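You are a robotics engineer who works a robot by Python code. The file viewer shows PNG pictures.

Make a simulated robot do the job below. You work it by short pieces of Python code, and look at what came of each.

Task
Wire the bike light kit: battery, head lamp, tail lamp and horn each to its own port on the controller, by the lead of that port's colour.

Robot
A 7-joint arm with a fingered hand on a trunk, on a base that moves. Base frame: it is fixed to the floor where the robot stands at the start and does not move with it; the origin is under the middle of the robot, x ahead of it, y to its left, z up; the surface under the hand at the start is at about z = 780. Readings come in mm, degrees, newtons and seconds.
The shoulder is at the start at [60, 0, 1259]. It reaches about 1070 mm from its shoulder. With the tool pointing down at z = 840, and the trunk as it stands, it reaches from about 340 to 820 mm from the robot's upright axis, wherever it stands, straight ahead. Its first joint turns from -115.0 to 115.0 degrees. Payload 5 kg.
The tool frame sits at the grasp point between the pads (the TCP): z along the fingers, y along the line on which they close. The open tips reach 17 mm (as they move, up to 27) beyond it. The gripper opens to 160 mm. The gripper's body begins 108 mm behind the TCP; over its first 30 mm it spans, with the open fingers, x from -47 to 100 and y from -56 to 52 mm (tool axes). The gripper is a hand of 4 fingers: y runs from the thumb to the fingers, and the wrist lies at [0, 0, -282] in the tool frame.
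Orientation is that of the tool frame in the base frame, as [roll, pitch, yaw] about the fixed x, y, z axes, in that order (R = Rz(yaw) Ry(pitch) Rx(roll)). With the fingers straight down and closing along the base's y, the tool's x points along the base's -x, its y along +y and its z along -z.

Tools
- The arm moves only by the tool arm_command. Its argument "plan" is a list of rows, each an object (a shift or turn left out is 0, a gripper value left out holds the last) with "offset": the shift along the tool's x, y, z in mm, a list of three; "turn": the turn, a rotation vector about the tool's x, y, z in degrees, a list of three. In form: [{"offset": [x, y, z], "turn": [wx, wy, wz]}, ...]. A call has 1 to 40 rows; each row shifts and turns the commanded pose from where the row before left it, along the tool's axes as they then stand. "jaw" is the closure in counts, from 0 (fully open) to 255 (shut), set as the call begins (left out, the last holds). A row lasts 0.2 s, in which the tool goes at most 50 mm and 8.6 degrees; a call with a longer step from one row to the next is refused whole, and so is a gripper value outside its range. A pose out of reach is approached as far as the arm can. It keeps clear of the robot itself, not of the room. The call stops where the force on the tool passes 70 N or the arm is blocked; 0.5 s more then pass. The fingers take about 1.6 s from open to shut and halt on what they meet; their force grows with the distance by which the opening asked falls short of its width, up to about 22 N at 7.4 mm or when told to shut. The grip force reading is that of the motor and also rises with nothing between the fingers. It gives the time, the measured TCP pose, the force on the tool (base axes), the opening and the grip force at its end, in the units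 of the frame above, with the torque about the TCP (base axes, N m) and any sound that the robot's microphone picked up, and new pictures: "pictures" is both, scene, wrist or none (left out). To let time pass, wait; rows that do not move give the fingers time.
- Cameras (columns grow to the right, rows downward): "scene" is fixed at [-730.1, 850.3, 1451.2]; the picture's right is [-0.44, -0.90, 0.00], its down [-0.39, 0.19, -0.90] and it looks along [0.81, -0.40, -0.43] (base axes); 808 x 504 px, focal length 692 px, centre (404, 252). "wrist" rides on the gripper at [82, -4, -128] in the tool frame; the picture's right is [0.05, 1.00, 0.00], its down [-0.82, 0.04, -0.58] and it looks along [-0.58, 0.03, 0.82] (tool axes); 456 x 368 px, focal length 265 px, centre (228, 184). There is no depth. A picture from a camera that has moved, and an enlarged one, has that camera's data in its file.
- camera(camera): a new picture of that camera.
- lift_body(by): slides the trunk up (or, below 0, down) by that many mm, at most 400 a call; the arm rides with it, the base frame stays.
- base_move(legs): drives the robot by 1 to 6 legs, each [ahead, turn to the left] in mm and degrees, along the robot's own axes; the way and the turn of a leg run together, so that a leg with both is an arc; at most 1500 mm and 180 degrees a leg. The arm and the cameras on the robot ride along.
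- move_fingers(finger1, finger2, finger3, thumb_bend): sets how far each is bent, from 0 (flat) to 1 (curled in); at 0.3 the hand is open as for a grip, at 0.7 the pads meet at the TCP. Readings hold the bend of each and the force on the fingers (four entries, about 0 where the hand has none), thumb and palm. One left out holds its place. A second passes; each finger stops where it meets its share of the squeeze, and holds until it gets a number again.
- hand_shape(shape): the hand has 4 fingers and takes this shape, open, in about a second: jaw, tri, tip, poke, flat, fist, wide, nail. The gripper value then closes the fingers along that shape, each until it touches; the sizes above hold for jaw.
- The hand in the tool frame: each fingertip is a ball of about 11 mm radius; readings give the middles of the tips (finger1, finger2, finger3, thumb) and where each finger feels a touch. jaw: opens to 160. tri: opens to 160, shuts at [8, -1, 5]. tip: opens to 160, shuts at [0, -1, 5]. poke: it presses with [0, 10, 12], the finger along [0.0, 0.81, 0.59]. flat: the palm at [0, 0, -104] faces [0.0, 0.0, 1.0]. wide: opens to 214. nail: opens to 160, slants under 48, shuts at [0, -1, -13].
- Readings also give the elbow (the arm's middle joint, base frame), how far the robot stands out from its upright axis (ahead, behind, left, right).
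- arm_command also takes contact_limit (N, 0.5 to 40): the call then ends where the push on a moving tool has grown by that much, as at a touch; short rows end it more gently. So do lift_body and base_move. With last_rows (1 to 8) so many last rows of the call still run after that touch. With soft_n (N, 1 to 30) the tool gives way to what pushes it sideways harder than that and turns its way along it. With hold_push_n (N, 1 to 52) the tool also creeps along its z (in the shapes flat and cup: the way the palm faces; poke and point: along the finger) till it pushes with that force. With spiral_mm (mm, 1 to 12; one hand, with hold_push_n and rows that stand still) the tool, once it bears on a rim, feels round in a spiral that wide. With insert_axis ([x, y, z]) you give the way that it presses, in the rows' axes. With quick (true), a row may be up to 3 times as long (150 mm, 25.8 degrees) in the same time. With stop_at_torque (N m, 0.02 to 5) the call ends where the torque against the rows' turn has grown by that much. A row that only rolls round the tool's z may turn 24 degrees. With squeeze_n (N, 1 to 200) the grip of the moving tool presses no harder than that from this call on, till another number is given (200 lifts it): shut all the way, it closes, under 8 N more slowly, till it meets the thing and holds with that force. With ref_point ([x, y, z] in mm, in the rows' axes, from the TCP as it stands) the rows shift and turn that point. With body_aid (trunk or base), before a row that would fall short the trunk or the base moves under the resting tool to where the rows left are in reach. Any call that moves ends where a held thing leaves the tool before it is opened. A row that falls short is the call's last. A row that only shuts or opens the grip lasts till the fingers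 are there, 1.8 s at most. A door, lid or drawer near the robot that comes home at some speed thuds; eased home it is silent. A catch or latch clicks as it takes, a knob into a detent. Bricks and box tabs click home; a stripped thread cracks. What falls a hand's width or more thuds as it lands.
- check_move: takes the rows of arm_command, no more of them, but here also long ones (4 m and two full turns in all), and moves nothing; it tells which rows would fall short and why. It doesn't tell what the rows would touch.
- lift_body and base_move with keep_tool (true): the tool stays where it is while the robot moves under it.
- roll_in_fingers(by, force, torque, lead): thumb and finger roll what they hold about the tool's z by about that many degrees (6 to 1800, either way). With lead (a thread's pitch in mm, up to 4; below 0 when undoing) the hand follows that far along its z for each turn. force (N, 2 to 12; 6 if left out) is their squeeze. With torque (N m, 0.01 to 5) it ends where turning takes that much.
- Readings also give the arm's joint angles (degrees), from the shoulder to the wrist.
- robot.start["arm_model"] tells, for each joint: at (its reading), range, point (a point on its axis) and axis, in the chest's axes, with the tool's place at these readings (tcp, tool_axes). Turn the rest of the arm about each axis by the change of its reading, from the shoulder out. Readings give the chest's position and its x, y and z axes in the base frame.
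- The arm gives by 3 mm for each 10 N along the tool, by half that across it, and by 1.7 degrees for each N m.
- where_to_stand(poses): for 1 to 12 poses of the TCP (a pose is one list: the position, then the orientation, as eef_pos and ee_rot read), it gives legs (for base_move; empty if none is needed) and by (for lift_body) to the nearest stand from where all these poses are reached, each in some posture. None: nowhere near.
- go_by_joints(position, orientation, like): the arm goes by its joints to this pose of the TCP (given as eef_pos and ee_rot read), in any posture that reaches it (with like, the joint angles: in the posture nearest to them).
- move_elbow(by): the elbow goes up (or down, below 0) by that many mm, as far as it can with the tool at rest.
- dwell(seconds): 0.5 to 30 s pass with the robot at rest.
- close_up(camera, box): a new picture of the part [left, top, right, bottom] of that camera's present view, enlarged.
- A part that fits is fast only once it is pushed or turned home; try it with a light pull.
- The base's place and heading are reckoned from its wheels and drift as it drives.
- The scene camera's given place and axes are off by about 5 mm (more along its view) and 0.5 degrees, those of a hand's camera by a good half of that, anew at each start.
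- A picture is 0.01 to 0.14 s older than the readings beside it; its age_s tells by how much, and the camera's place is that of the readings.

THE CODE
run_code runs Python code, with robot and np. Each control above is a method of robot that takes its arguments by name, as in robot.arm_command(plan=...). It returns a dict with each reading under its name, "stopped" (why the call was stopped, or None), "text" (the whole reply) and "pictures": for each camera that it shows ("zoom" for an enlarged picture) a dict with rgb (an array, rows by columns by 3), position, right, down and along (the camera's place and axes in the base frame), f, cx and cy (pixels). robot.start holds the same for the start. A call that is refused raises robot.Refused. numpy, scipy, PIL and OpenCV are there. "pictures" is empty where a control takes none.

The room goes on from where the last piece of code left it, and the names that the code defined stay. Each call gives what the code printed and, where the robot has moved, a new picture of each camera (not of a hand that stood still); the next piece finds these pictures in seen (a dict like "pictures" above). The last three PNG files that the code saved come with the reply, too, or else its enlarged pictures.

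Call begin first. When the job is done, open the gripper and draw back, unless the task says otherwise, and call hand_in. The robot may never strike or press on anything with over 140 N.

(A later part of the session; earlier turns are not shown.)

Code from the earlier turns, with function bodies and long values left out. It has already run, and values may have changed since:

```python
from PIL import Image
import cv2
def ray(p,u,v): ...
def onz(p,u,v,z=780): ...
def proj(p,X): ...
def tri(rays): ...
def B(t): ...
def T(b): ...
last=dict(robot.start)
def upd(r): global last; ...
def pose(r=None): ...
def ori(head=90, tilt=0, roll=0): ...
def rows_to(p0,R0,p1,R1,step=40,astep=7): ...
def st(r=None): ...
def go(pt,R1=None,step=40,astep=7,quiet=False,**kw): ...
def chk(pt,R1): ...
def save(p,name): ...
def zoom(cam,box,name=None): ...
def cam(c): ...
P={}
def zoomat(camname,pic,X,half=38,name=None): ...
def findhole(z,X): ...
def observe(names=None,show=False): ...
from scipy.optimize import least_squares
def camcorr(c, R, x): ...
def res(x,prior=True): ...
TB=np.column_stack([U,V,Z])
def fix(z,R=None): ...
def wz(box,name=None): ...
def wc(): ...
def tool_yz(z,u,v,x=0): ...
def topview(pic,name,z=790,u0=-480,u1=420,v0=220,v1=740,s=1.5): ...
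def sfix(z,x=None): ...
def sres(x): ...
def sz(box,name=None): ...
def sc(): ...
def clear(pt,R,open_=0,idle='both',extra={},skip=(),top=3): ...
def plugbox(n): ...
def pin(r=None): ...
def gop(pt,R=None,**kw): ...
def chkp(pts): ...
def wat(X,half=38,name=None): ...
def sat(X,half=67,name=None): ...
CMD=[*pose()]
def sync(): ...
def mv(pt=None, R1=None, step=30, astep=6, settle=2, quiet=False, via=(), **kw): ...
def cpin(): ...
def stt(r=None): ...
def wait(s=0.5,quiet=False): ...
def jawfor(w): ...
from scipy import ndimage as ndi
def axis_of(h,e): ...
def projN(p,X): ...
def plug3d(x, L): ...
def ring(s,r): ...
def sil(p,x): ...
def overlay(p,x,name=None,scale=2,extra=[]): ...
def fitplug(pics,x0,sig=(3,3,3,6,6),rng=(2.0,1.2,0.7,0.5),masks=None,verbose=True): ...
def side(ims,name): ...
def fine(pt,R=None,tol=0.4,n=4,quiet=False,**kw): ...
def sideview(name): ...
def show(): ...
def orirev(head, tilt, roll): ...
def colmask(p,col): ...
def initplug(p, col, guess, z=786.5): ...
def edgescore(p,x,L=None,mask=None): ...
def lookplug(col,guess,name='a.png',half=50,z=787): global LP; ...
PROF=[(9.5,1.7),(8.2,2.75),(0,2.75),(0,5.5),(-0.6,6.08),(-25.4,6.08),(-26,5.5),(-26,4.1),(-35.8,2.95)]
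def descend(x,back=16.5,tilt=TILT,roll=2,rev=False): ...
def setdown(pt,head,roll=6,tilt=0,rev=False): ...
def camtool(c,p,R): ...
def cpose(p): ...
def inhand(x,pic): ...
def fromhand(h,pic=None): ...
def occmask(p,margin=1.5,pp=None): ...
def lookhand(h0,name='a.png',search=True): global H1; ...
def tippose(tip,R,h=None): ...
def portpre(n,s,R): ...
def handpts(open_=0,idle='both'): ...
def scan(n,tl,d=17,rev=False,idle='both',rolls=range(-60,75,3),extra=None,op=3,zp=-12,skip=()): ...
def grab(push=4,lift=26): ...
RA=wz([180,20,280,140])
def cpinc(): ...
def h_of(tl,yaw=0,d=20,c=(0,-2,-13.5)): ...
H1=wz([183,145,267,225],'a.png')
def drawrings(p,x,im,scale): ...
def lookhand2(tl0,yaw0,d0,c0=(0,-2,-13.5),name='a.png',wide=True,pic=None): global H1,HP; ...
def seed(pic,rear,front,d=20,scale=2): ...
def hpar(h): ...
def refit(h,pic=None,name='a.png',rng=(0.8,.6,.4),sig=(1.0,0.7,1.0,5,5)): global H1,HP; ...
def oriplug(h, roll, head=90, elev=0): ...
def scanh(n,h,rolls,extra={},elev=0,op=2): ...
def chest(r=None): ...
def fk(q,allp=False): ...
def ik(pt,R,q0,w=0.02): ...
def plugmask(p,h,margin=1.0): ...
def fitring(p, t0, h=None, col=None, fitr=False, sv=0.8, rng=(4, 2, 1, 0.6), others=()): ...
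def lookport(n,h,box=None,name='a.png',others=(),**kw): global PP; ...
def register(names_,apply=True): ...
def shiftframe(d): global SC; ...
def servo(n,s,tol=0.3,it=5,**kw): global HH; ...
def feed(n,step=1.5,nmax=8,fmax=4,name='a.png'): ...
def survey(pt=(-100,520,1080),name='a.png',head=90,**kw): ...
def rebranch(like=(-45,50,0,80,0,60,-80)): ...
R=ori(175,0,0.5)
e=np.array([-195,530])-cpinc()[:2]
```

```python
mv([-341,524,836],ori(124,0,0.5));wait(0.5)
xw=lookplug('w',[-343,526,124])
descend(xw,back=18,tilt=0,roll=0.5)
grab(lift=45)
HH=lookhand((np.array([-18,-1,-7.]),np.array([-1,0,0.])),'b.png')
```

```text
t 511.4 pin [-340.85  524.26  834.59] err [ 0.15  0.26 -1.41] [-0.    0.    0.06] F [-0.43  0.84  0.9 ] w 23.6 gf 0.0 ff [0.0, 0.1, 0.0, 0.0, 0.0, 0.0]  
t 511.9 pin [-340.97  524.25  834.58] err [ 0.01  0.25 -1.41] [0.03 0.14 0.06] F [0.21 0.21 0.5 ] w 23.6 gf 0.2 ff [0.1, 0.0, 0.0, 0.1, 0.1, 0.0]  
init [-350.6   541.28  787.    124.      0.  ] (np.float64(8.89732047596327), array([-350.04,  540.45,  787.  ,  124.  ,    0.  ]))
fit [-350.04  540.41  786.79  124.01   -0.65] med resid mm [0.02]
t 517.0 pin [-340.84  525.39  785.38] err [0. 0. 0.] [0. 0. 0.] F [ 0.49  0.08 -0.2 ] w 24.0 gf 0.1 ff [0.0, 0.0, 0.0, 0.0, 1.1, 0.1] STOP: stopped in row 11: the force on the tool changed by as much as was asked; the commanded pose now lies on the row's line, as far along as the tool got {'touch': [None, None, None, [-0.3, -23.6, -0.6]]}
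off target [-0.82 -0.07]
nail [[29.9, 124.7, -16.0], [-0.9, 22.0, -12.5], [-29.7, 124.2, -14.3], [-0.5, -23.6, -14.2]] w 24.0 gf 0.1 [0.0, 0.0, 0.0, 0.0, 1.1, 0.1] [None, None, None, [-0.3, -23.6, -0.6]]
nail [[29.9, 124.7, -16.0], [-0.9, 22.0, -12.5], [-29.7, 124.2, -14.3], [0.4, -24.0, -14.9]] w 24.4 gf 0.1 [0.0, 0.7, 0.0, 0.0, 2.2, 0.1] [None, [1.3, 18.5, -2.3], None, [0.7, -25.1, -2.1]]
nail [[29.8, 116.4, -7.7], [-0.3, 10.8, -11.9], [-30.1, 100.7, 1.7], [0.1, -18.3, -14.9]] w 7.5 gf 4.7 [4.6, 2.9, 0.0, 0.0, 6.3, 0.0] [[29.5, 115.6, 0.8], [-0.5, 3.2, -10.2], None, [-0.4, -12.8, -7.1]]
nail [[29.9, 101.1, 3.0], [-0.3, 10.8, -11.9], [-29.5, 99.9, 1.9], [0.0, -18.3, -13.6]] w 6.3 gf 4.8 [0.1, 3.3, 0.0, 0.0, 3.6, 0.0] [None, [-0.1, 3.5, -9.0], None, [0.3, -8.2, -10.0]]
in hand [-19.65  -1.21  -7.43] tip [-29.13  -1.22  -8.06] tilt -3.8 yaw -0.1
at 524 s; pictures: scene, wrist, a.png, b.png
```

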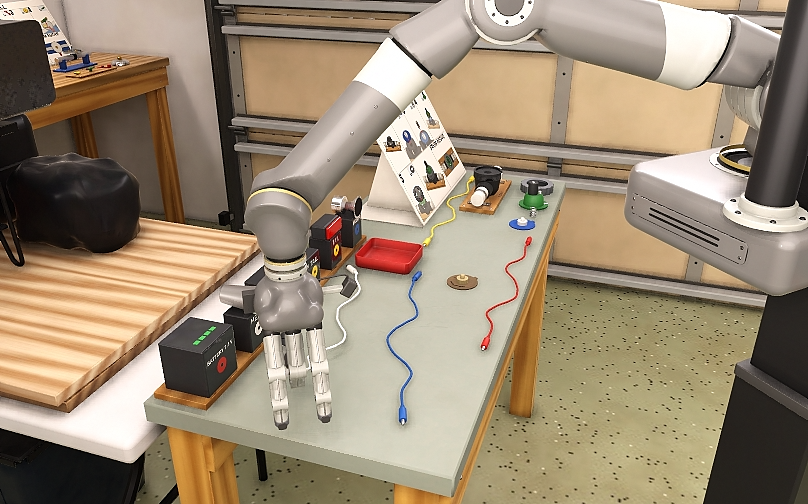

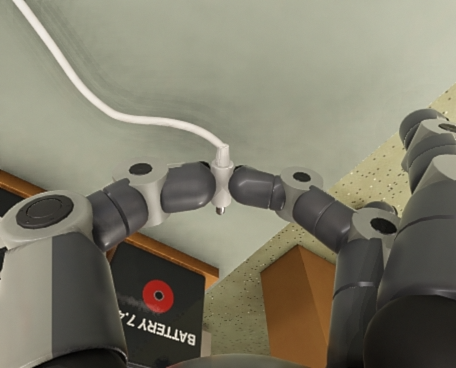

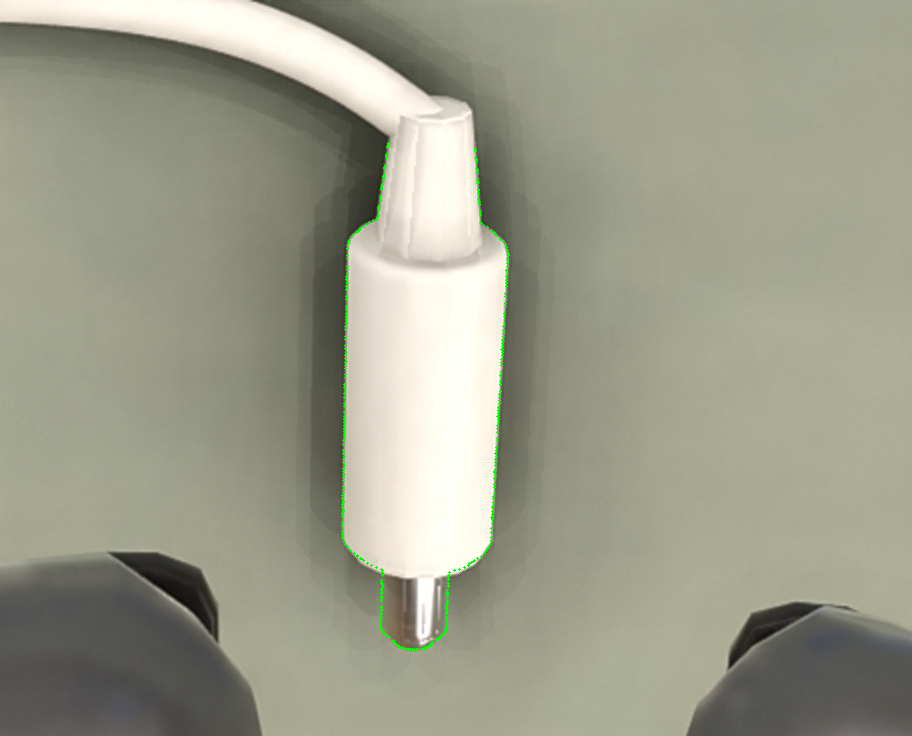

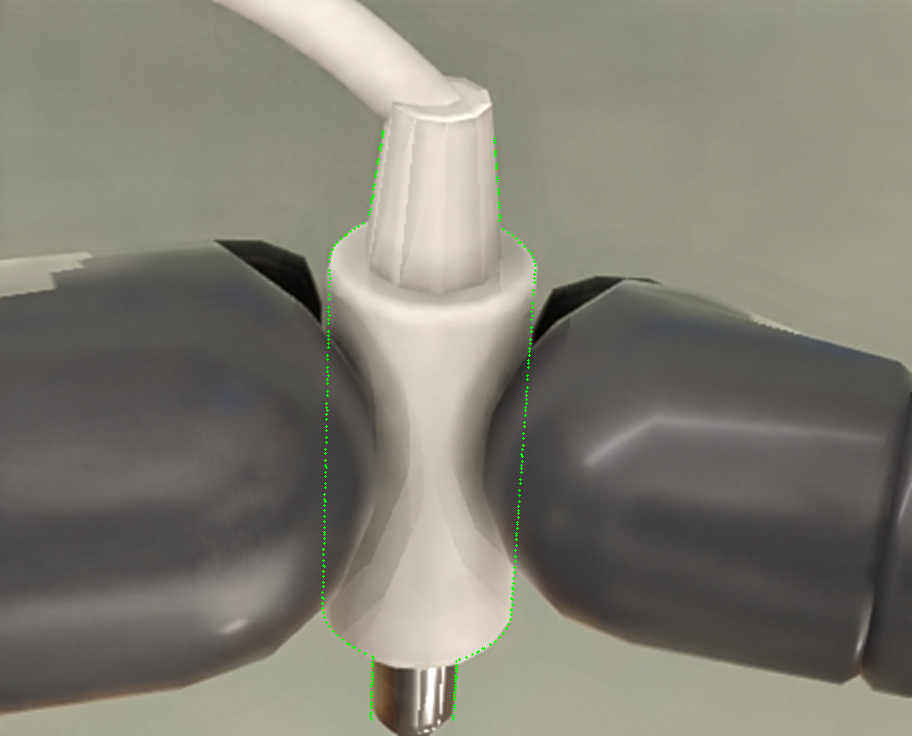

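```python
RIMU=106.3
mv([-390,420,860],ori(120,0,3),step=12,astep=3)
mv([RIMU,560,845],ori(90.5,2,0),step=14,astep=3,via=[([-200,400,900],ori(100,0,3)),([30,450,890],ori(90,0,2))]);wait();show()
def lookrim(name='a.png'):
    global RA
    RA=wz([180,10,280,130]);im=cv2.resize(RA['rgb'],None,fx=2,fy=2)
    for du in (-4,-2,0,2,4):
        for v in range(490,580,3):
            a=proj(RA,B([RIMU+du,v,807]))*2;cv2.circle(im,(int(a[0]),int(a[1])),1,(0,255,255) if du==0 else (255,255,0),-1)
    Image.fromarray(im).save(name)
lookrim()
HH=lookhand(HH,'b.png');print(fromhand(HH,H1),last['joint angles'])
```

```text
t 526.7 pin [-389.76  418.39  862.2 ] err [ 0.2  -1.62  2.21] [-0.06  0.31 -0.14] F [-0.43  0.14 -0.4 ] w 6.3 gf 5.4 ff [0.0, 3.3, 0.1, 0.1, 3.5, 0.0]  {'touch': [None, [0.3, 2.9, -8.8], None, [-0.5, -8.3, -10.1]]}
t 536.2 pin [106.17 558.96 844.19] err [-0.15 -1.01 -0.8 ] [0.3  0.1  0.16] F [ 0.64 -0.2  -0.5 ] w 5.7 gf 4.9 ff [0.0, 3.9, 0.1, 0.0, 4.0, 0.0]  {'touch': [None, [-0.1, 2.9, -9.7], None, [-0.6, -7.6, -10.8]]}
t 536.7 pin [105.96 558.87 844.39] err [-0.36 -1.08 -0.6 ] [0.4  0.1  0.16] F [ 0.   0.  -0.3] w 5.7 gf 5.1 ff [0.1, 3.9, 0.0, 0.0, 4.0, 0.0]  {'touch': [None, [0.0, 2.9, -8.8], None, [0.4, -7.2, -9.6]]}
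nail [[30.1, 100.0, 2.4], [0.1, 11.0, -12.6], [-29.5, 99.9, 1.9], [0.1, -16.6, -14.8]] w 5.7 gf 5.1 [0.1, 3.9, 0.0, 0.0, 4.0, 0.0] [None, [0.0, 2.9, -8.8], None, [0.4, -7.2, -9.6]]
in hand [-18.61  -1.19  -8.2 ] tip [-28.11  -1.23  -8.38] tilt -1.1 yaw -0.3
[104.25 579.78 845.94  90.32   3.34] [-24.6, 67.0, 3.9, 68.3, -17.1, 49.6, -118.7]
at 537 s; pictures: scene, wrist, a.png, b.png
```

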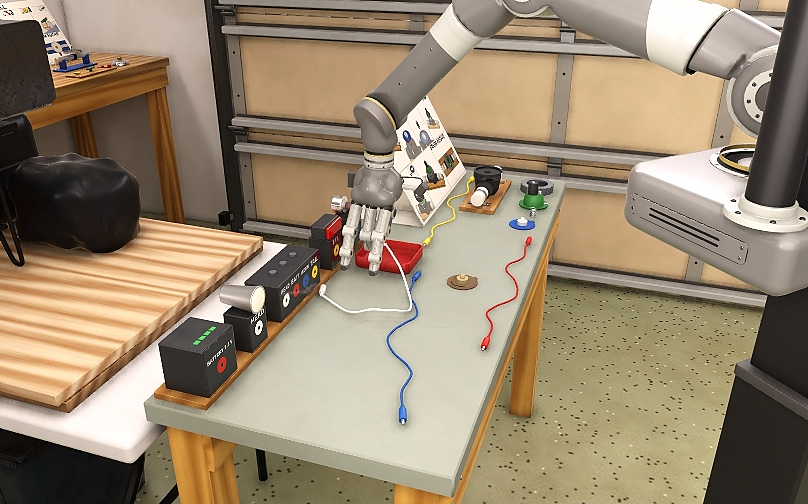

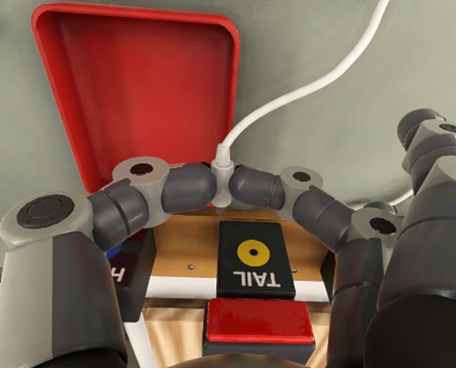

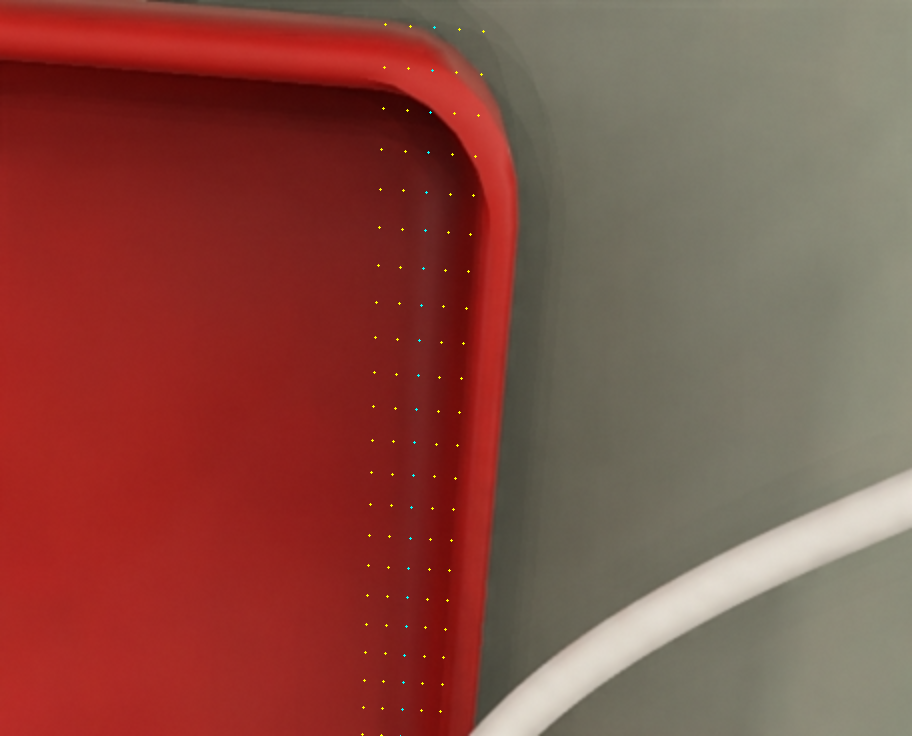

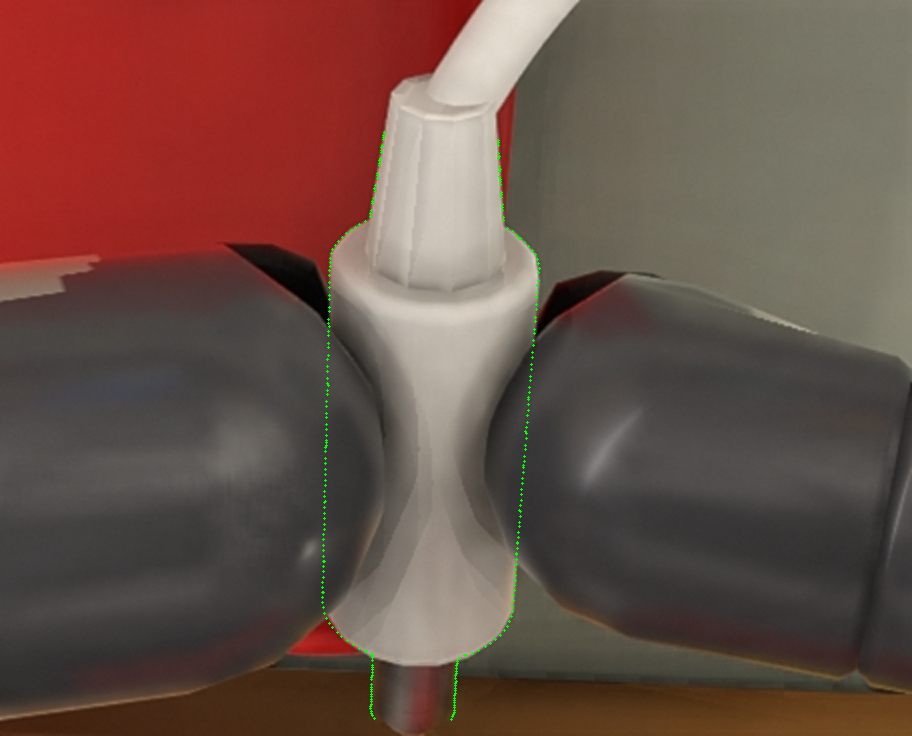

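```python
def findrim(name='a.png'):
    global RA,RIMU,RIMH
    RA=wz([165,10,285,150]);m=colmask(RA,'r').astype(np.float32)
    hsv=cv2.cvtColor(RA['rgb'],cv2.COLOR_RGB2HSV);grey=((hsv[...,1]<90)&(hsv[...,2]<175)).astype(np.float32)
    pts=[];us=np.arange(RIMU-14,RIMU+10,0.1);v0=pin()[1]
    for v in np.arange(508,v0+10,2.):
        q=projN(RA,np.column_stack([us,0*us+v,0*us+807])@TB.T)-0.5
        if q[:,1].min()<2 or q[:,1].max()>365:continue
        a=ndi.map_coordinates(m,[q[:,1],q[:,0]],order=1);g=ndi.map_coordinates(grey,[q[:,1],q[:,0]],order=1)
        for i in range(15,len(us)-25):
            if a[i:i+25].min()>0.5 and a[i-1]<=0.5 and g[i-15:i-4].min()>0.5:pts.append((v,us[i]));break
    pts=np.array(pts);f=least_squares(lambda x:np.append(x[0]+x[1]*(pts[:,0]-v0)-pts[:,1],x[1]*5),[RIMU,0],loss='cauchy',f_scale=0.3).x
    RIMU=f[0]+1.5;RIMH=90-np.degrees(f[1])
    p,R=cpose(RA);pu=T(p+R@np.array([0,hpar(HH)[3][1],-7]))[0]
    print('rim u %.1f head %.1f n %d plug u %.1f'%(RIMU,RIMH,len(pts),pu));return RIMU-pu
def pinavg(): return (pin()+cpinc())/2
def torim():
    d=findrim()
    mv(cpin()+[d,0,823-pin()[2]],ori(RIMH,2,0),step=5,quiet=True)
    d=findrim()
    r=mv(cpin()+[d,0,-14],step=1,contact_limit=2.5,settle=0);show()
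    d=findrim();print(pinavg())
torim()
```

```text
rim u 100.1 head 89.5 n 21 plug u 104.3
rim u 102.4 head 89.5 n 16 plug u 104.1
t 541.5 pin [101.65 559.02 813.59] err [0. 0. 0.] [0. 0. 0.] F [-0.43  0.28  1.5 ] w 4.6 gf 4.5 ff [0.0, 5.0, 0.0, 0.0, 4.9, 0.0] STOP: stopped in row 13: the force on the tool changed by as much as was asked; the commanded pose now lies on the row's line, as far along as the tool got {'touch': [None, [-0.2, 2.7, -9.2], None, [-0.1, -7.5, -9.5]]}
nail [[30.1, 100.0, 2.4], [-0.2, 11.0, -11.3], [-29.5, 99.9, 1.9], [0.4, -17.2, -13.8]] w 4.6 gf 4.5 [0.0, 5.0, 0.0, 0.0, 4.9, 0.0] [None, [-0.2, 2.7, -9.2], None, [-0.1, -7.5, -9.5]]
rim u 100.2 head 89.5 n 16 plug u 100.5
[101.26 558.95 814.14]
at 542 s; pictures: scene, wrist, 668_zoom.png, 670_zoom.png, 672_zoom.png
```

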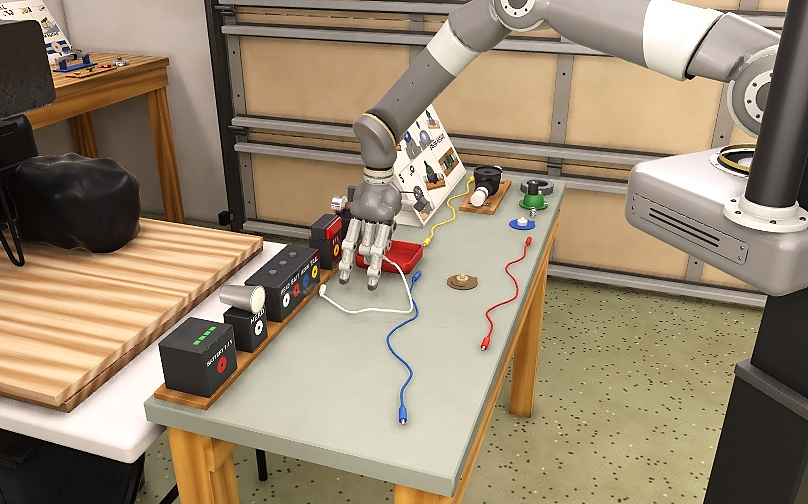

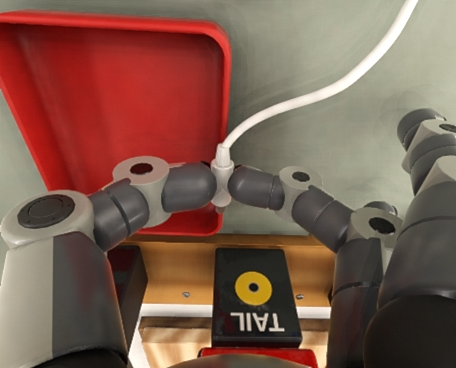

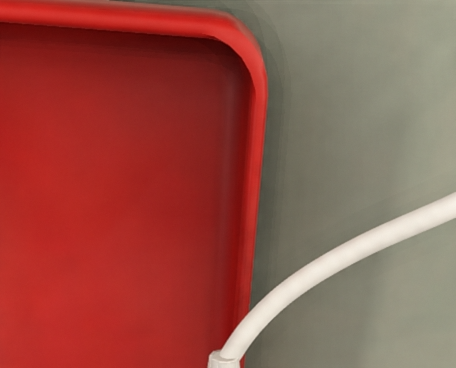

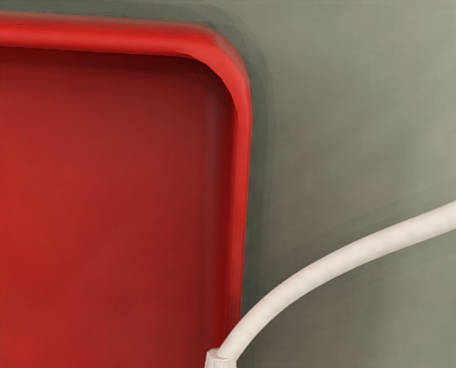

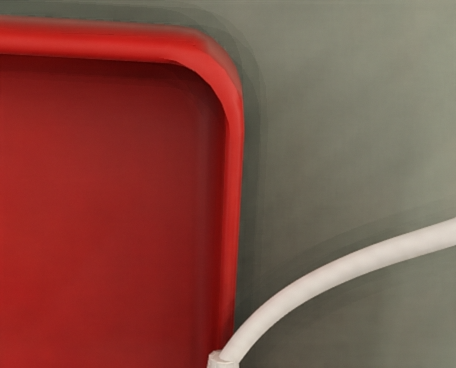

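```python
CC=np.array([-1,-0.8,-13.8])
def hmake(tl,yw,d,off,y):
    t=np.radians(tl);return h_of(tl,yw,d,np.array([CC[0]-off*np.sin(t),y,CC[2]-off*np.cos(t)]))
def hget(h):
    tl=np.degrees(np.arctan2(h[1][2],-h[1][0]));yw=np.degrees(np.arcsin(h[1][1]));d=(h[0]-CC)@h[1];c=h[0]-d*h[1];t=np.radians(tl)
    return np.array([tl,yw,d,(c-CC)@[-np.sin(t),0,-np.cos(t)],c[1]])
def track(g,wide=(10,6,3,3.5,1.5),name='a.png',keepd=0.7):
    global H1,HP
    H1=wz([183,140,267,222]);g=np.array(g,float);m1=occmask(H1,-2.5)
    lab=cv2.GaussianBlur(cv2.cvtColor(H1['rgb'],cv2.COLOR_RGB2LAB).astype(np.float32),(0,0),1.2)
    colm=None
    best=g.copy();rs=np.random.RandomState(0)
    for it,(sc_,N) in enumerate([(1,2500),(0.35,900),(0.12,500)]):
        x0=fromhand(hmake(*best),H1);L,q,n,m=sil(H1,x0);k=m1(L,q);L,q,n=L[k],q[k],n[k]
        # the rear face's edge counts too
        for s_,r_ in[(-26,4.1)]:
            Lr=ring(s_,r_)[::2];qr=projN(H1,plug3d(x0,Lr));nr=qr-qr.mean(0);nr/=np.linalg.norm(nr,axis=1)[:,None];kk=nr[:,1]>0.1
            L=np.vstack([L,Lr[kk]]);q=np.vstack([q,qr[kk]]);n=np.vstack([n,nr[kk]])
        w=1/(np.linalg.norm(q[:,None]-q[None],axis=2)<4).sum(1)
        def score(gg):
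            qq=projN(H1,plug3d(fromhand(hmake(*gg),H1),L))-0.5;dl=2.0 if it==0 else 1.3
            a=np.stack([ndi.map_coordinates(lab[...,c],[qq[:,1]+dl*n[:,1],qq[:,0]+dl*n[:,0]],order=1,mode='nearest')-ndi.map_coordinates(lab[...,c],[qq[:,1]-dl*n[:,1],qq[:,0]-dl*n[:,0]],order=1,mode='nearest') for c in range(3)],-1)
            ins=ndi.map_coordinates(PLUGM,[qq[:,1]-4*n[:,1],qq[:,0]-4*n[:,0]],order=1,mode='nearest')
            return ((np.sqrt(np.linalg.norm(a,axis=1))*(0.4+0.6*ins))*w).sum()/w.sum()
        hsv=cv2.cvtColor(H1['rgb'],cv2.COLOR_RGB2HSV)
        PLUGM=(((hsv[...,2]>125)&(hsv[...,1]<45)) if COL=='w' else colmask(H1,COL)).astype(np.float32)
        c=best+rs.uniform(-1,1,(N,5))*np.array(wide)*sc_;c[0]=best
        s_=np.array([score(a) for a in c]);top=c[np.argsort(-s_)[:6]]
        if it==0:
            cand=[]
            for a in top:
                sa=score(a)
                for st_ in (0.25,0.12,0.06):
                    for _ in range(60):
                        b=a+rs.randn(5)*np.array(wide)*st_*0.6;b[2]=np.clip(b[2],g[2]-wide[2],g[2]+wide[2]);sb=score(b)
                        if sb>sa:a,sa=b,sb
                cand.append((sa,a))
            best=max(cand,key=lambda t:t[0])[1]
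        else:best=top[0]
    x=fitplug([H1],fromhand(hmake(*best),H1),sig=(keepd,keepd,keepd,3,3),rng=(.5,.4),masks=[m1],verbose=False)
    h=inhand(x,H1);HP=hget(h);print('   tilt %.1f yaw %.1f d %.1f off %.1f y %.1f'%tuple(HP),'tip',h[0]+9.5*h[1])
    im=overlay(H1,x);drawrings(H1,x,im,2)
    if name:Image.fromarray(im).save(name)
    return h
COL='w'
PIN=np.array([-0.5,-1.5,-13.5])
r=mv(squeeze_n=2,settle=3,quiet=True);print(hget(HH))
mv(cpin()+[0,0,-3],ori(RIMH,12,2.5),step=0.7,astep=2,settle=3);show();print(pinavg())
HH=track([10,0,hget(HH)[2],-4.5,-1])
```

```text
[-1.06 -0.28 17.51 -5.92 -1.1 ]
t 544.7 pin [100.84 559.78 820.14] err [-0.79  0.53  3.03] [ 0.01 -0.15 -0.13] F [ 0.36 -0.21  4.6 ] w 6.5 gf 1.7 ff [0.1, 3.7, 0.0, 0.0, 4.4, 0.0]  {'touch': [None, [-0.4, 3.4, -10.4], None, [0.6, -7.9, -10.8]]}
nail [[29.7, 114.8, -8.2], [-0.3, 11.0, -11.8], [-30.1, 114.8, -7.6], [-0.3, -18.1, -14.6]] w 6.5 gf 1.7 [0.1, 3.7, 0.0, 0.0, 4.4, 0.0] [None, [-0.4, 3.4, -10.4], None, [0.6, -7.9, -10.8]]
[100.91 559.85 820.37]
   tilt 12.1 yaw -0.4 d 18.0 off -4.4 y -1.3 tip [-26.98  -1.52  -3.71]
at 545 s; pictures: scene, wrist, a.png
```

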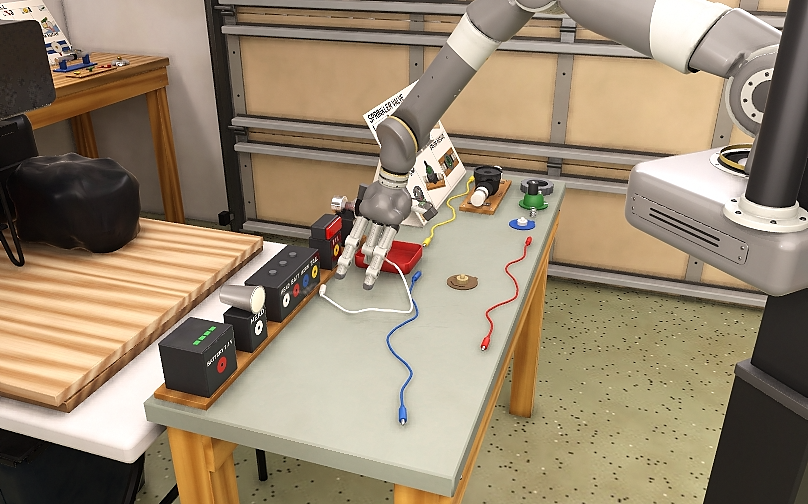

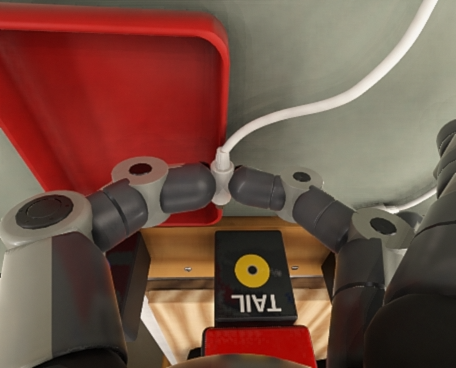

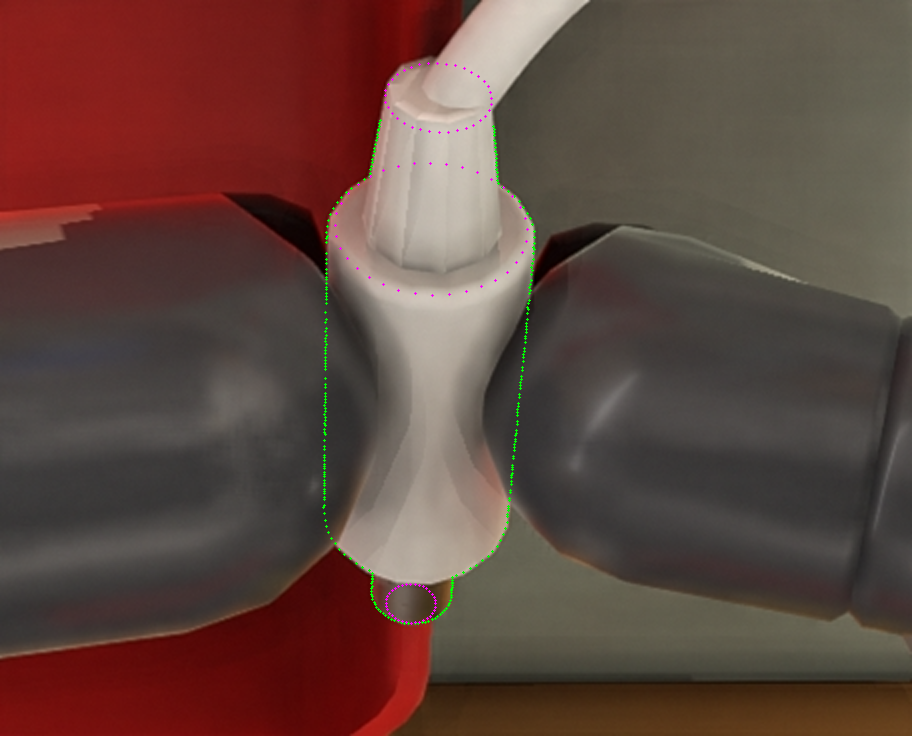

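```python
PROF[-1]=(-36.5,2.9)
def seatstep(tl,dz):
    global HH
    g=hget(HH)
    mv(cpin()+[0,0,dz],ori(RIMH,tl,min(7,tl/5)),step=0.7,astep=2,settle=3,quiet=True)
    print('tl',tl,'F',T(last['mean force']),'w',last['grip_width'],'pin',pinavg(),'touch',last.get('touch'))
    g2=g.copy();g2[0]=tl-1.5;g2[3]+=1
    HH=track(g2,wide=(6,4,1.5,3,1))
seatstep(22,-1.5)
seatstep(31,-0.8 if HP[3]<-2.5 else 0)
```

```text
tl 22 F [ 0.04 -0.71  5.91] w 7.0 pin [101.43 560.66 818.79] touch [None, [1.2, 3.6, -9.3], None, [1.1, -7.9, -10.6]]
   tilt 22.1 yaw -0.6 d 18.4 off -3.3 y -1.1 tip [-25.64  -1.42  -0.21]
tl 31 F [ 1.07 -0.79  5.86] w 7.3 pin [ 99.99 560.61 817.72] touch [None, [1.2, 4.3, -9.9], None, [1.7, -7.9, -11.8]]
   tilt 30.3 yaw -1.1 d 19.6 off -3.1 y -1.0 tip [-24.59  -1.51   3.51]
at 548 s; pictures: scene, wrist, a.png
```

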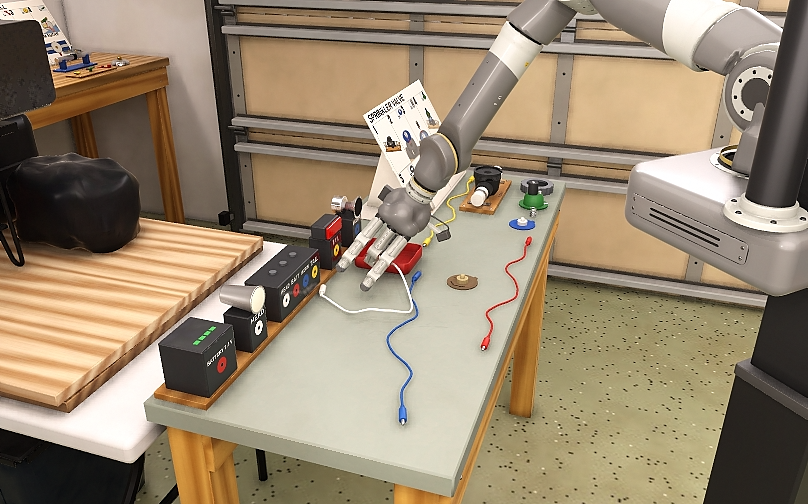

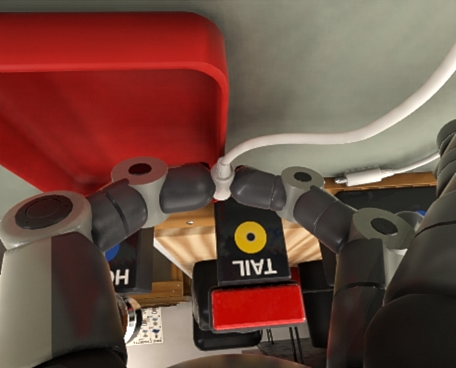

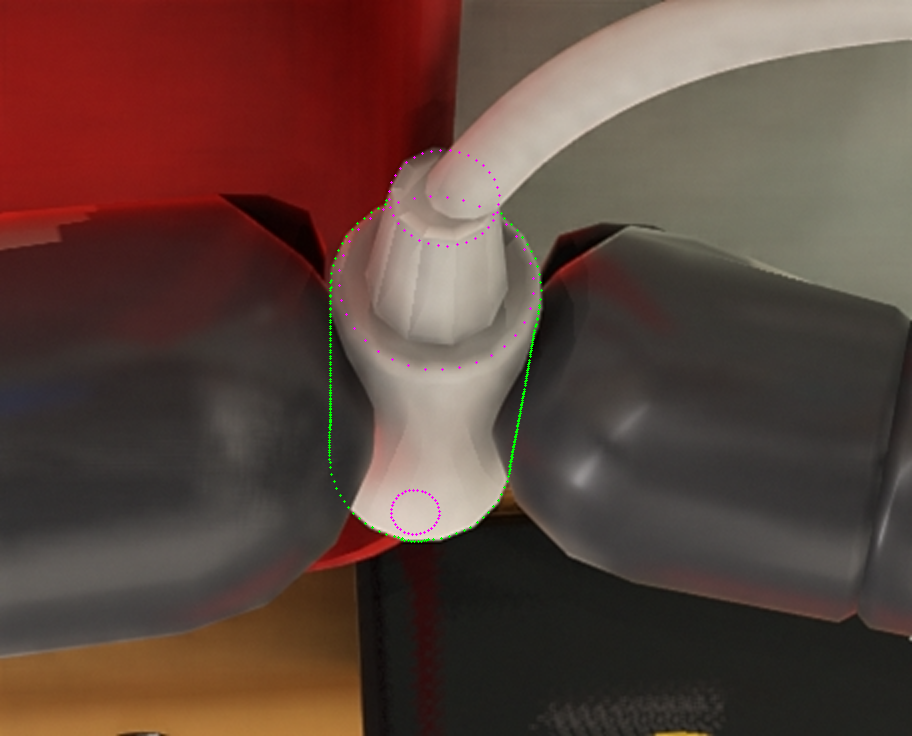

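```python
seatstep(39,-1.2)
seatstep(45,-0.8 if HP[3]<-2.0 else 0.5)
```

```text
tl 39 F [-0.51  0.16  6.75] w 7.2 pin [100.01 559.81 816.44] touch [None, [1.2, 3.5, -11.0], None, [1.0, -6.6, -13.4]]
   tilt 37.8 yaw -1.4 d 21.2 off -1.9 y -0.5 tip [-24.09  -1.25   6.51]
tl 45 F [-0.22 -0.46  5.75] w 7.1 pin [100.41 559.88 815.85] touch [None, [0.7, 3.6, -11.6], None, [1.0, -7.7, -14.3]]
   tilt 44.0 yaw -1.2 d 22.3 off -0.8 y -0.4 tip [-23.27  -1.1    8.88]
at 552 s; pictures: scene, wrist, a.png
```

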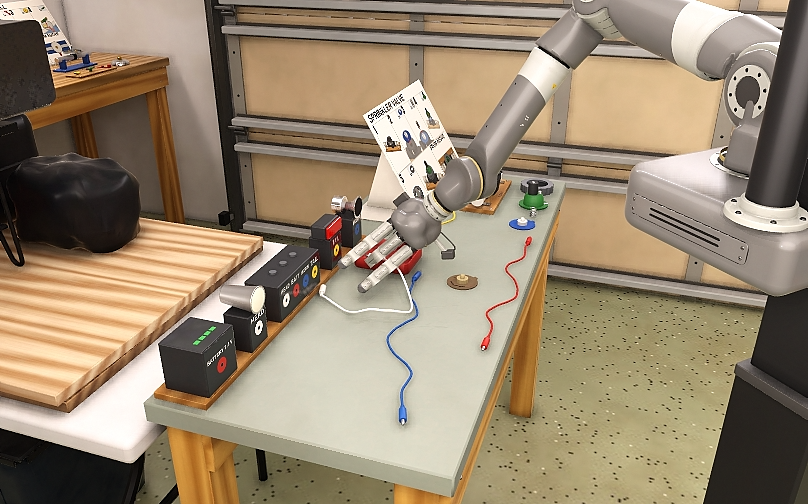

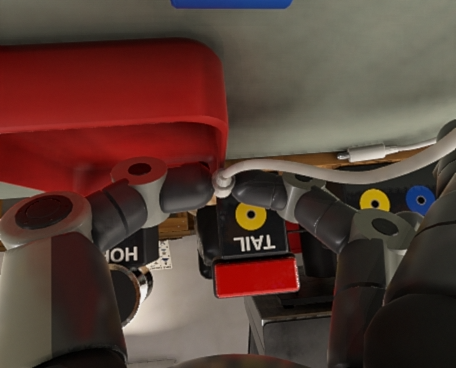

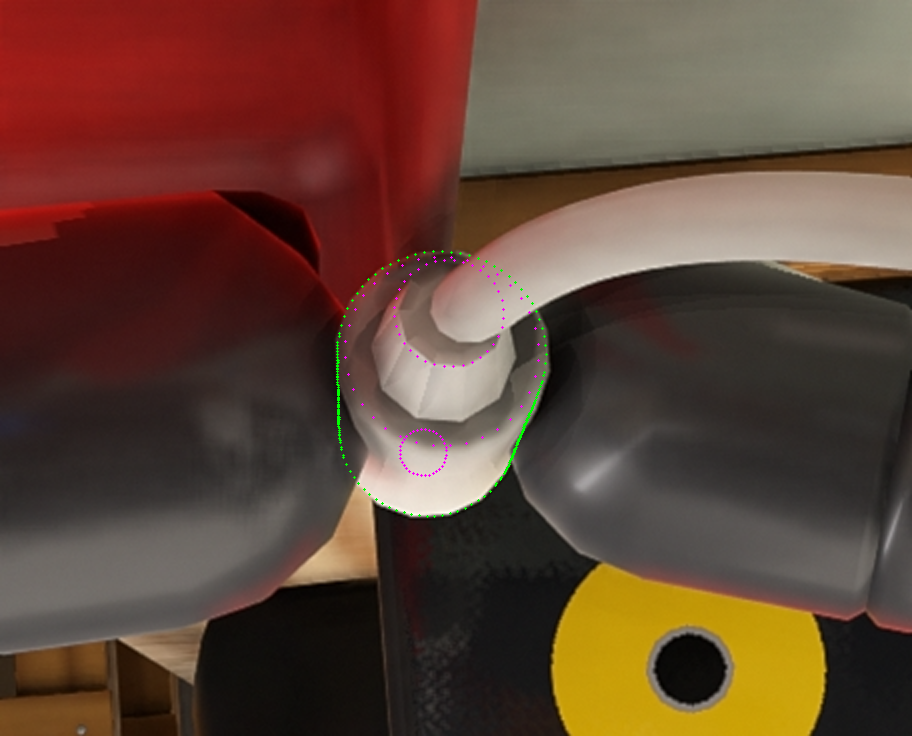

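```python
r=mv(cpin()+[0,0,4],squeeze_n=5,step=1,settle=2,quiet=True);show()
r=mv(cpin()+[0,0,16],step=4,settle=2,quiet=True)
for sq in (10,200):
    r=mv(squeeze_n=sq,settle=5,quiet=True);wait(1,True);show()
HH=track(hget(HH),wide=(5,4,1,1.5,1))
def scanh(n,h,rolls,extra={},elev=0,op=2,skip=()):
    for rl in rolls:
        R=oriplug(h,rl,elev=elev);pt=T(P[n])-T(R@h[0])
        print(rl,clear(pt,R,op,'both',extra=extra,top=4,skip=skip))
scanh('cw',HH,range(39,55,3))
```

```text
nail [[30.7, 107.7, -2.0], [0.4, 12.2, -11.0], [-30.5, 108.2, -3.3], [0.4, -18.4, -14.0]] w 5.8 gf 3.0 [0.0, 4.4, 0.0, 0.0, 4.4, 0.0] [None, [0.7, 4.0, -9.8], None, [0.5, -7.5, -12.3]]
nail [[29.8, 103.2, 0.6], [0.4, 12.2, -11.0], [-30.0, 103.5, -0.2], [0.4, -18.4, -14.0]] w 5.7 gf 4.6 [0.1, 4.5, 0.1, 0.0, 4.7, 0.0] [None, [1.3, 4.3, -10.1], None, [1.2, -7.9, -11.2]]
nail [[30.1, 95.2, 4.2], [-0.1, 12.0, -10.7], [-29.6, 95.2, 4.1], [0.4, -18.4, -14.0]] w 5.2 gf 9.7 [0.0, 8.7, 0.0, 0.1, 9.0, 0.1] [None, [1.1, 3.4, -10.5], None, [0.8, -8.5, -12.1]]
   tilt 41.9 yaw -1.7 d 22.7 off -2.5 y -0.9 tip [-23.28  -1.83   9.51]
39 [(-4.5, 'lamp0', 'f3'), (-4.1, 'lamp1', 'f3'), (-0.1, 'lamp2', 'f3'), (5.2, 'lamp3', 'f3')]
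42 [(-0.3, 'lamp1', 'f3'), (0.5, 'lamp0', 'f3'), (3.5, 'lamp2', 'f3'), (8.5, 'board', 'th')]
45 [(4.4, 'lamp1', 'f3'), (5.6, 'lamp0', 'f3'), (7.3, 'lamp2', 'f3'), (7.6, 'board', 'th')]
48 [(6.6, 'table', 'th'), (6.8, 'board', 'th'), (9.3, 'lamp1', 'f3'), (10.7, 'lamp0', 'f3')]
51 [(2.9, 'table', 'th'), (6.2, 'board', 'th'), (10.8, 'ctl', 'th'), (11.8, 'ctl', 'f2')]
54 [(-0.7, 'table', 'th'), (5.8, 'board', 'th'), (10.8, 'ctl', 'th'), (11.8, 'ctl', 'f2')]
at 559 s; pictures: scene, wrist, a.png
```

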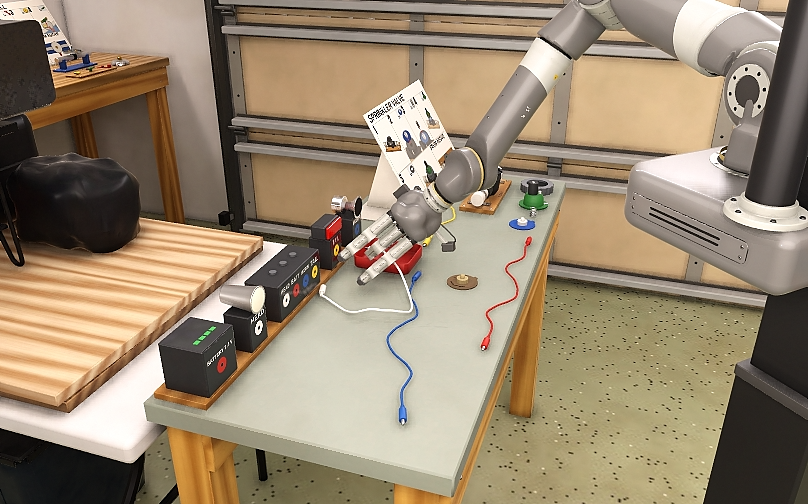

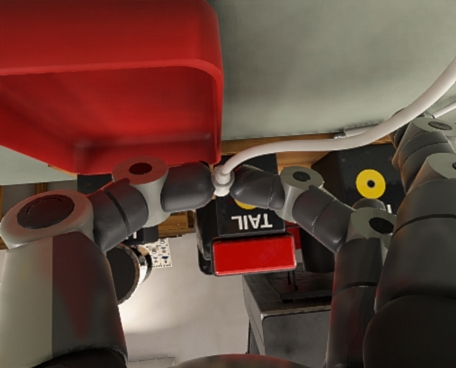

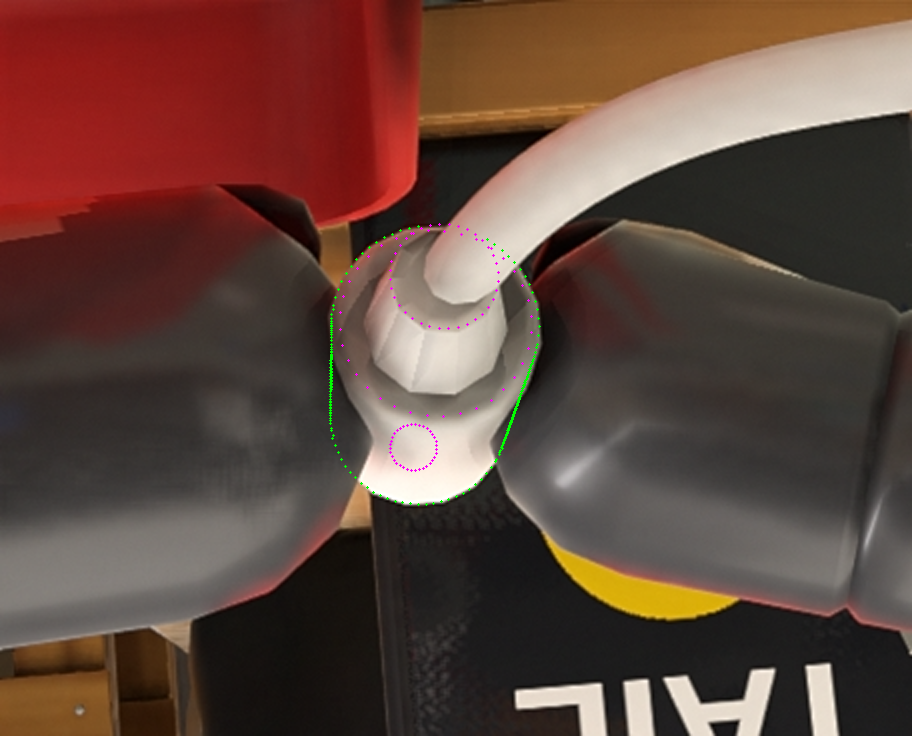

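```python
RI=oriplug(HH,47.5)
PW=portpre('cw',45,RI)+[0,0,8]
r=chkp([([20,530,880],oriplug(HH,25)),([-120,530,870],RI),(PW,RI),(PW+[0,55,-8],RI)])
mv(PW,RI,via=[([20,530,880],oriplug(HH,25)),([-120,530,870],RI)],step=10,astep=3);wait();show();print(last['joint angles'])
HH=track(hget(HH),wide=(5,4,0.7,1.5,1),name='b.png')
e,t,x=lookport('cw',HH,sv=2.5)
```

```text
5 every row is in reach

t 565.8 pin [-144.84  564.6   837.67] err [-0.76  2.02 -1.78] [-0.21 -0.17 -0.29] F [ 0.99  0.01 -0.7 ] w 5.2 gf 9.8 ff [0.1, 8.4, 0.0, 0.0, 8.9, 0.0]  {'touch': [None, [0.3, 3.6, -11.3], None, [0.9, -8.3, -11.6]]}
t 566.3 pin [-144.77  564.53  837.57] err [-0.69  1.95 -1.88] [-0.21 -0.17 -0.29] F [-0.28 -0.14 -0.1 ] w 5.2 gf 9.8 ff [0.1, 8.6, 0.0, 0.0, 8.9, 0.0]  {'touch': [None, [1.6, 3.8, -11.3], None, [1.5, -8.4, -12.4]]}
nail [[30.1, 95.2, 4.2], [-0.1, 12.0, -10.7], [-29.6, 95.2, 4.1], [0.4, -18.4, -14.0]] w 5.2 gf 9.8 [0.1, 8.6, 0.0, 0.0, 8.9, 0.0] [None, [1.6, 3.8, -11.3], None, [1.5, -8.4, -12.4]]
[15.5, 98.2, 57.2, 98.8, -23.3, -5.9, -108.3]
   tilt 43.1 yaw 0.0 d 22.5 off -2.4 y -0.8 tip [-22.76  -0.83   9.84]
ring [-145.2   640.97  830.64   12.69] n 67 tip [-147.6   597.08  837.82] head 91.7 elev 0.3 ring-tip [ 2.4  43.9  -7.19]
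at 566 s; pictures: scene, wrist, b.png, a.png
```

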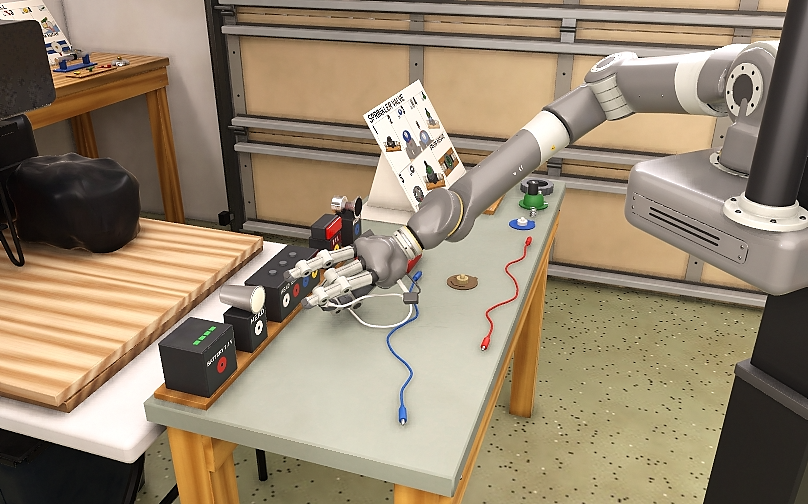

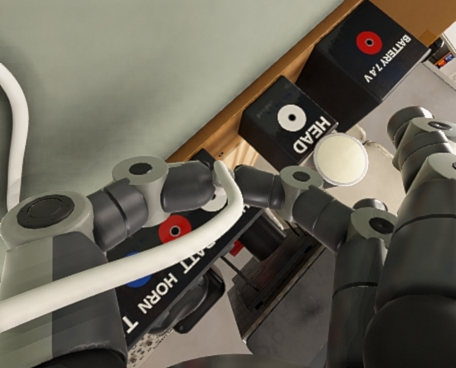

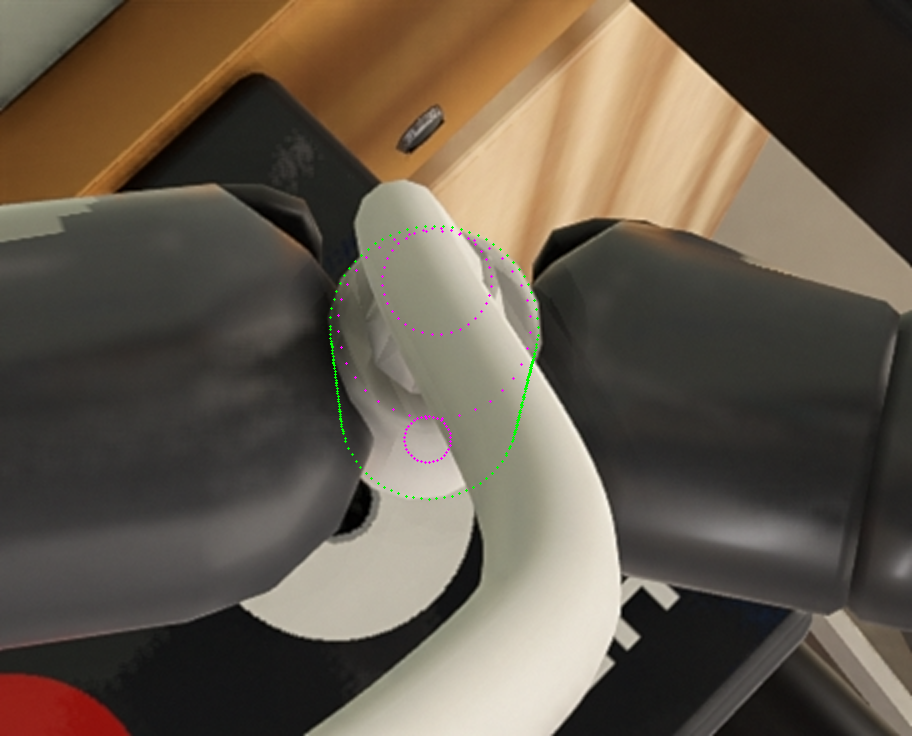

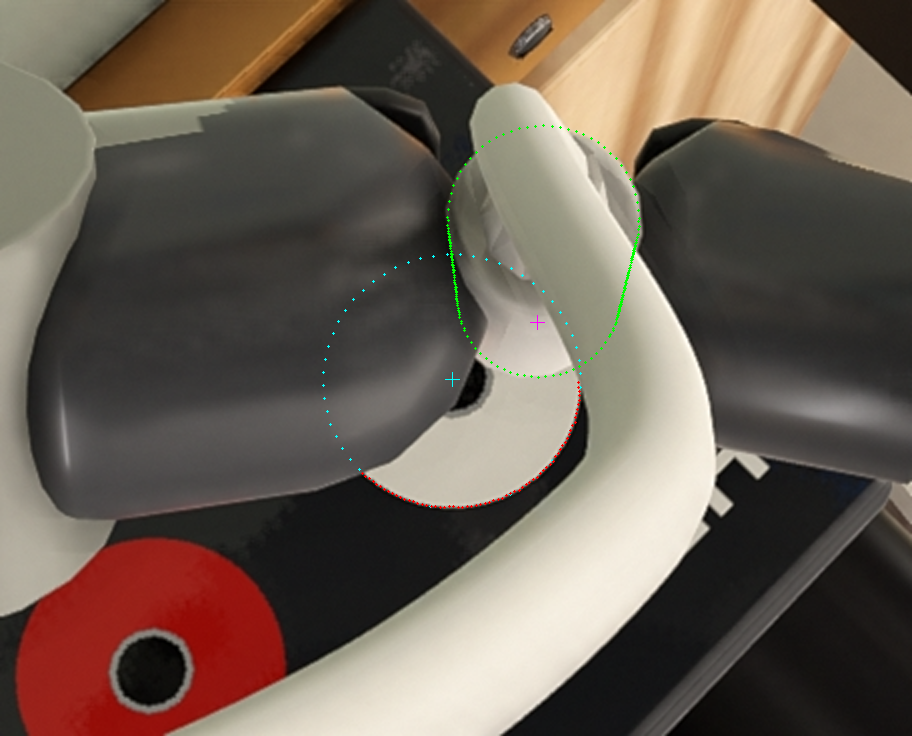

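```python
OT=[(40.2,0,0.1)]
RI=oriplug(HH,47.5)
e,t,x=lookport('cw',HH,sv=2.5,others=OT,box=[150,150,270,270],name=None)
r=mv(cpin()+e+[0,-22,2],RI,step=4,contact_limit=4);show()
HH=track(hget(HH),wide=(2,2,0.5,0.7,0.5),name='b.png')
e,t,x=lookport('cw',HH,sv=2.5,others=OT,box=[150,150,270,270],name=None)
r=mv(cpin()+e+[0,-8,0],step=2,contact_limit=3);show()
e,t,x=lookport('cw',HH,sv=2.5,others=OT,box=[150,150,270,270])
sat(T(P['cw'])+[0,-70,10],120,'c.png');
```

```text
ring [-145.29  641.29  830.62   12.71] n 165 tip [-147.6   597.08  837.82] head 91.7 elev 0.3 ring-tip [ 2.31 44.21 -7.21]
t 568.1 pin [-141.92  585.04  833.36] err [-0.22  0.23 -0.8 ] [ 0.24 -0.06  0.1 ] F [ 0.72 -0.7  -0.1 ] w 5.2 gf 9.9 ff [0.0, 8.5, 0.0, 0.1, 8.8, 0.1]  {'touch': [None, [0.6, 4.7, -11.2], None, [1.2, -7.5, -12.2]]}
nail [[30.1, 95.2, 4.2], [-0.1, 12.0, -10.7], [-29.6, 95.2, 4.1], [0.4, -18.4, -14.0]] w 5.2 gf 9.9 [0.0, 8.5, 0.0, 0.1, 8.8, 0.1] [None, [0.6, 4.7, -11.2], None, [1.2, -7.5, -12.2]]
   tilt 45.3 yaw -3.7 d 23.3 off -2.5 y -0.6 tip [-22.24  -2.7   11.25]
ring [-146.92  640.77  830.32   12.7 ] n 138 tip [-144.79  618.15  830.28] head 89.3 elev -4.1 ring-tip [-2.13 22.62  0.05]
t 570.3 pin [-145.15  600.91  832.96] err [-1.32  1.49 -1.25] [ 0.24 -0.06  0.1 ] F [0.07 0.35 0.4 ] w 5.2 gf 9.8 ff [0.0, 8.5, 0.0, 0.1, 8.9, 0.0]  {'touch': [None, [1.1, 3.4, -11.0], None, [1.0, -8.3, -12.4]]}
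nail [[30.1, 95.2, 4.2], [-0.1, 12.0, -10.7], [-29.6, 95.2, 4.1], [0.4, -18.4, -14.0]] w 5.2 gf 9.8 [0.0, 8.5, 0.0, 0.1, 8.9, 0.0] [None, [1.1, 3.4, -11.0], None, [1.0, -8.3, -12.4]]
ring [-145.52  640.72  830.61   12.69] n 93 tip [-145.64  633.28  829.75] head 89.2 elev -4.1 ring-tip [0.12 7.44 0.85]
at 570 s; pictures: scene, wrist, b.png, a.png, c.png
```

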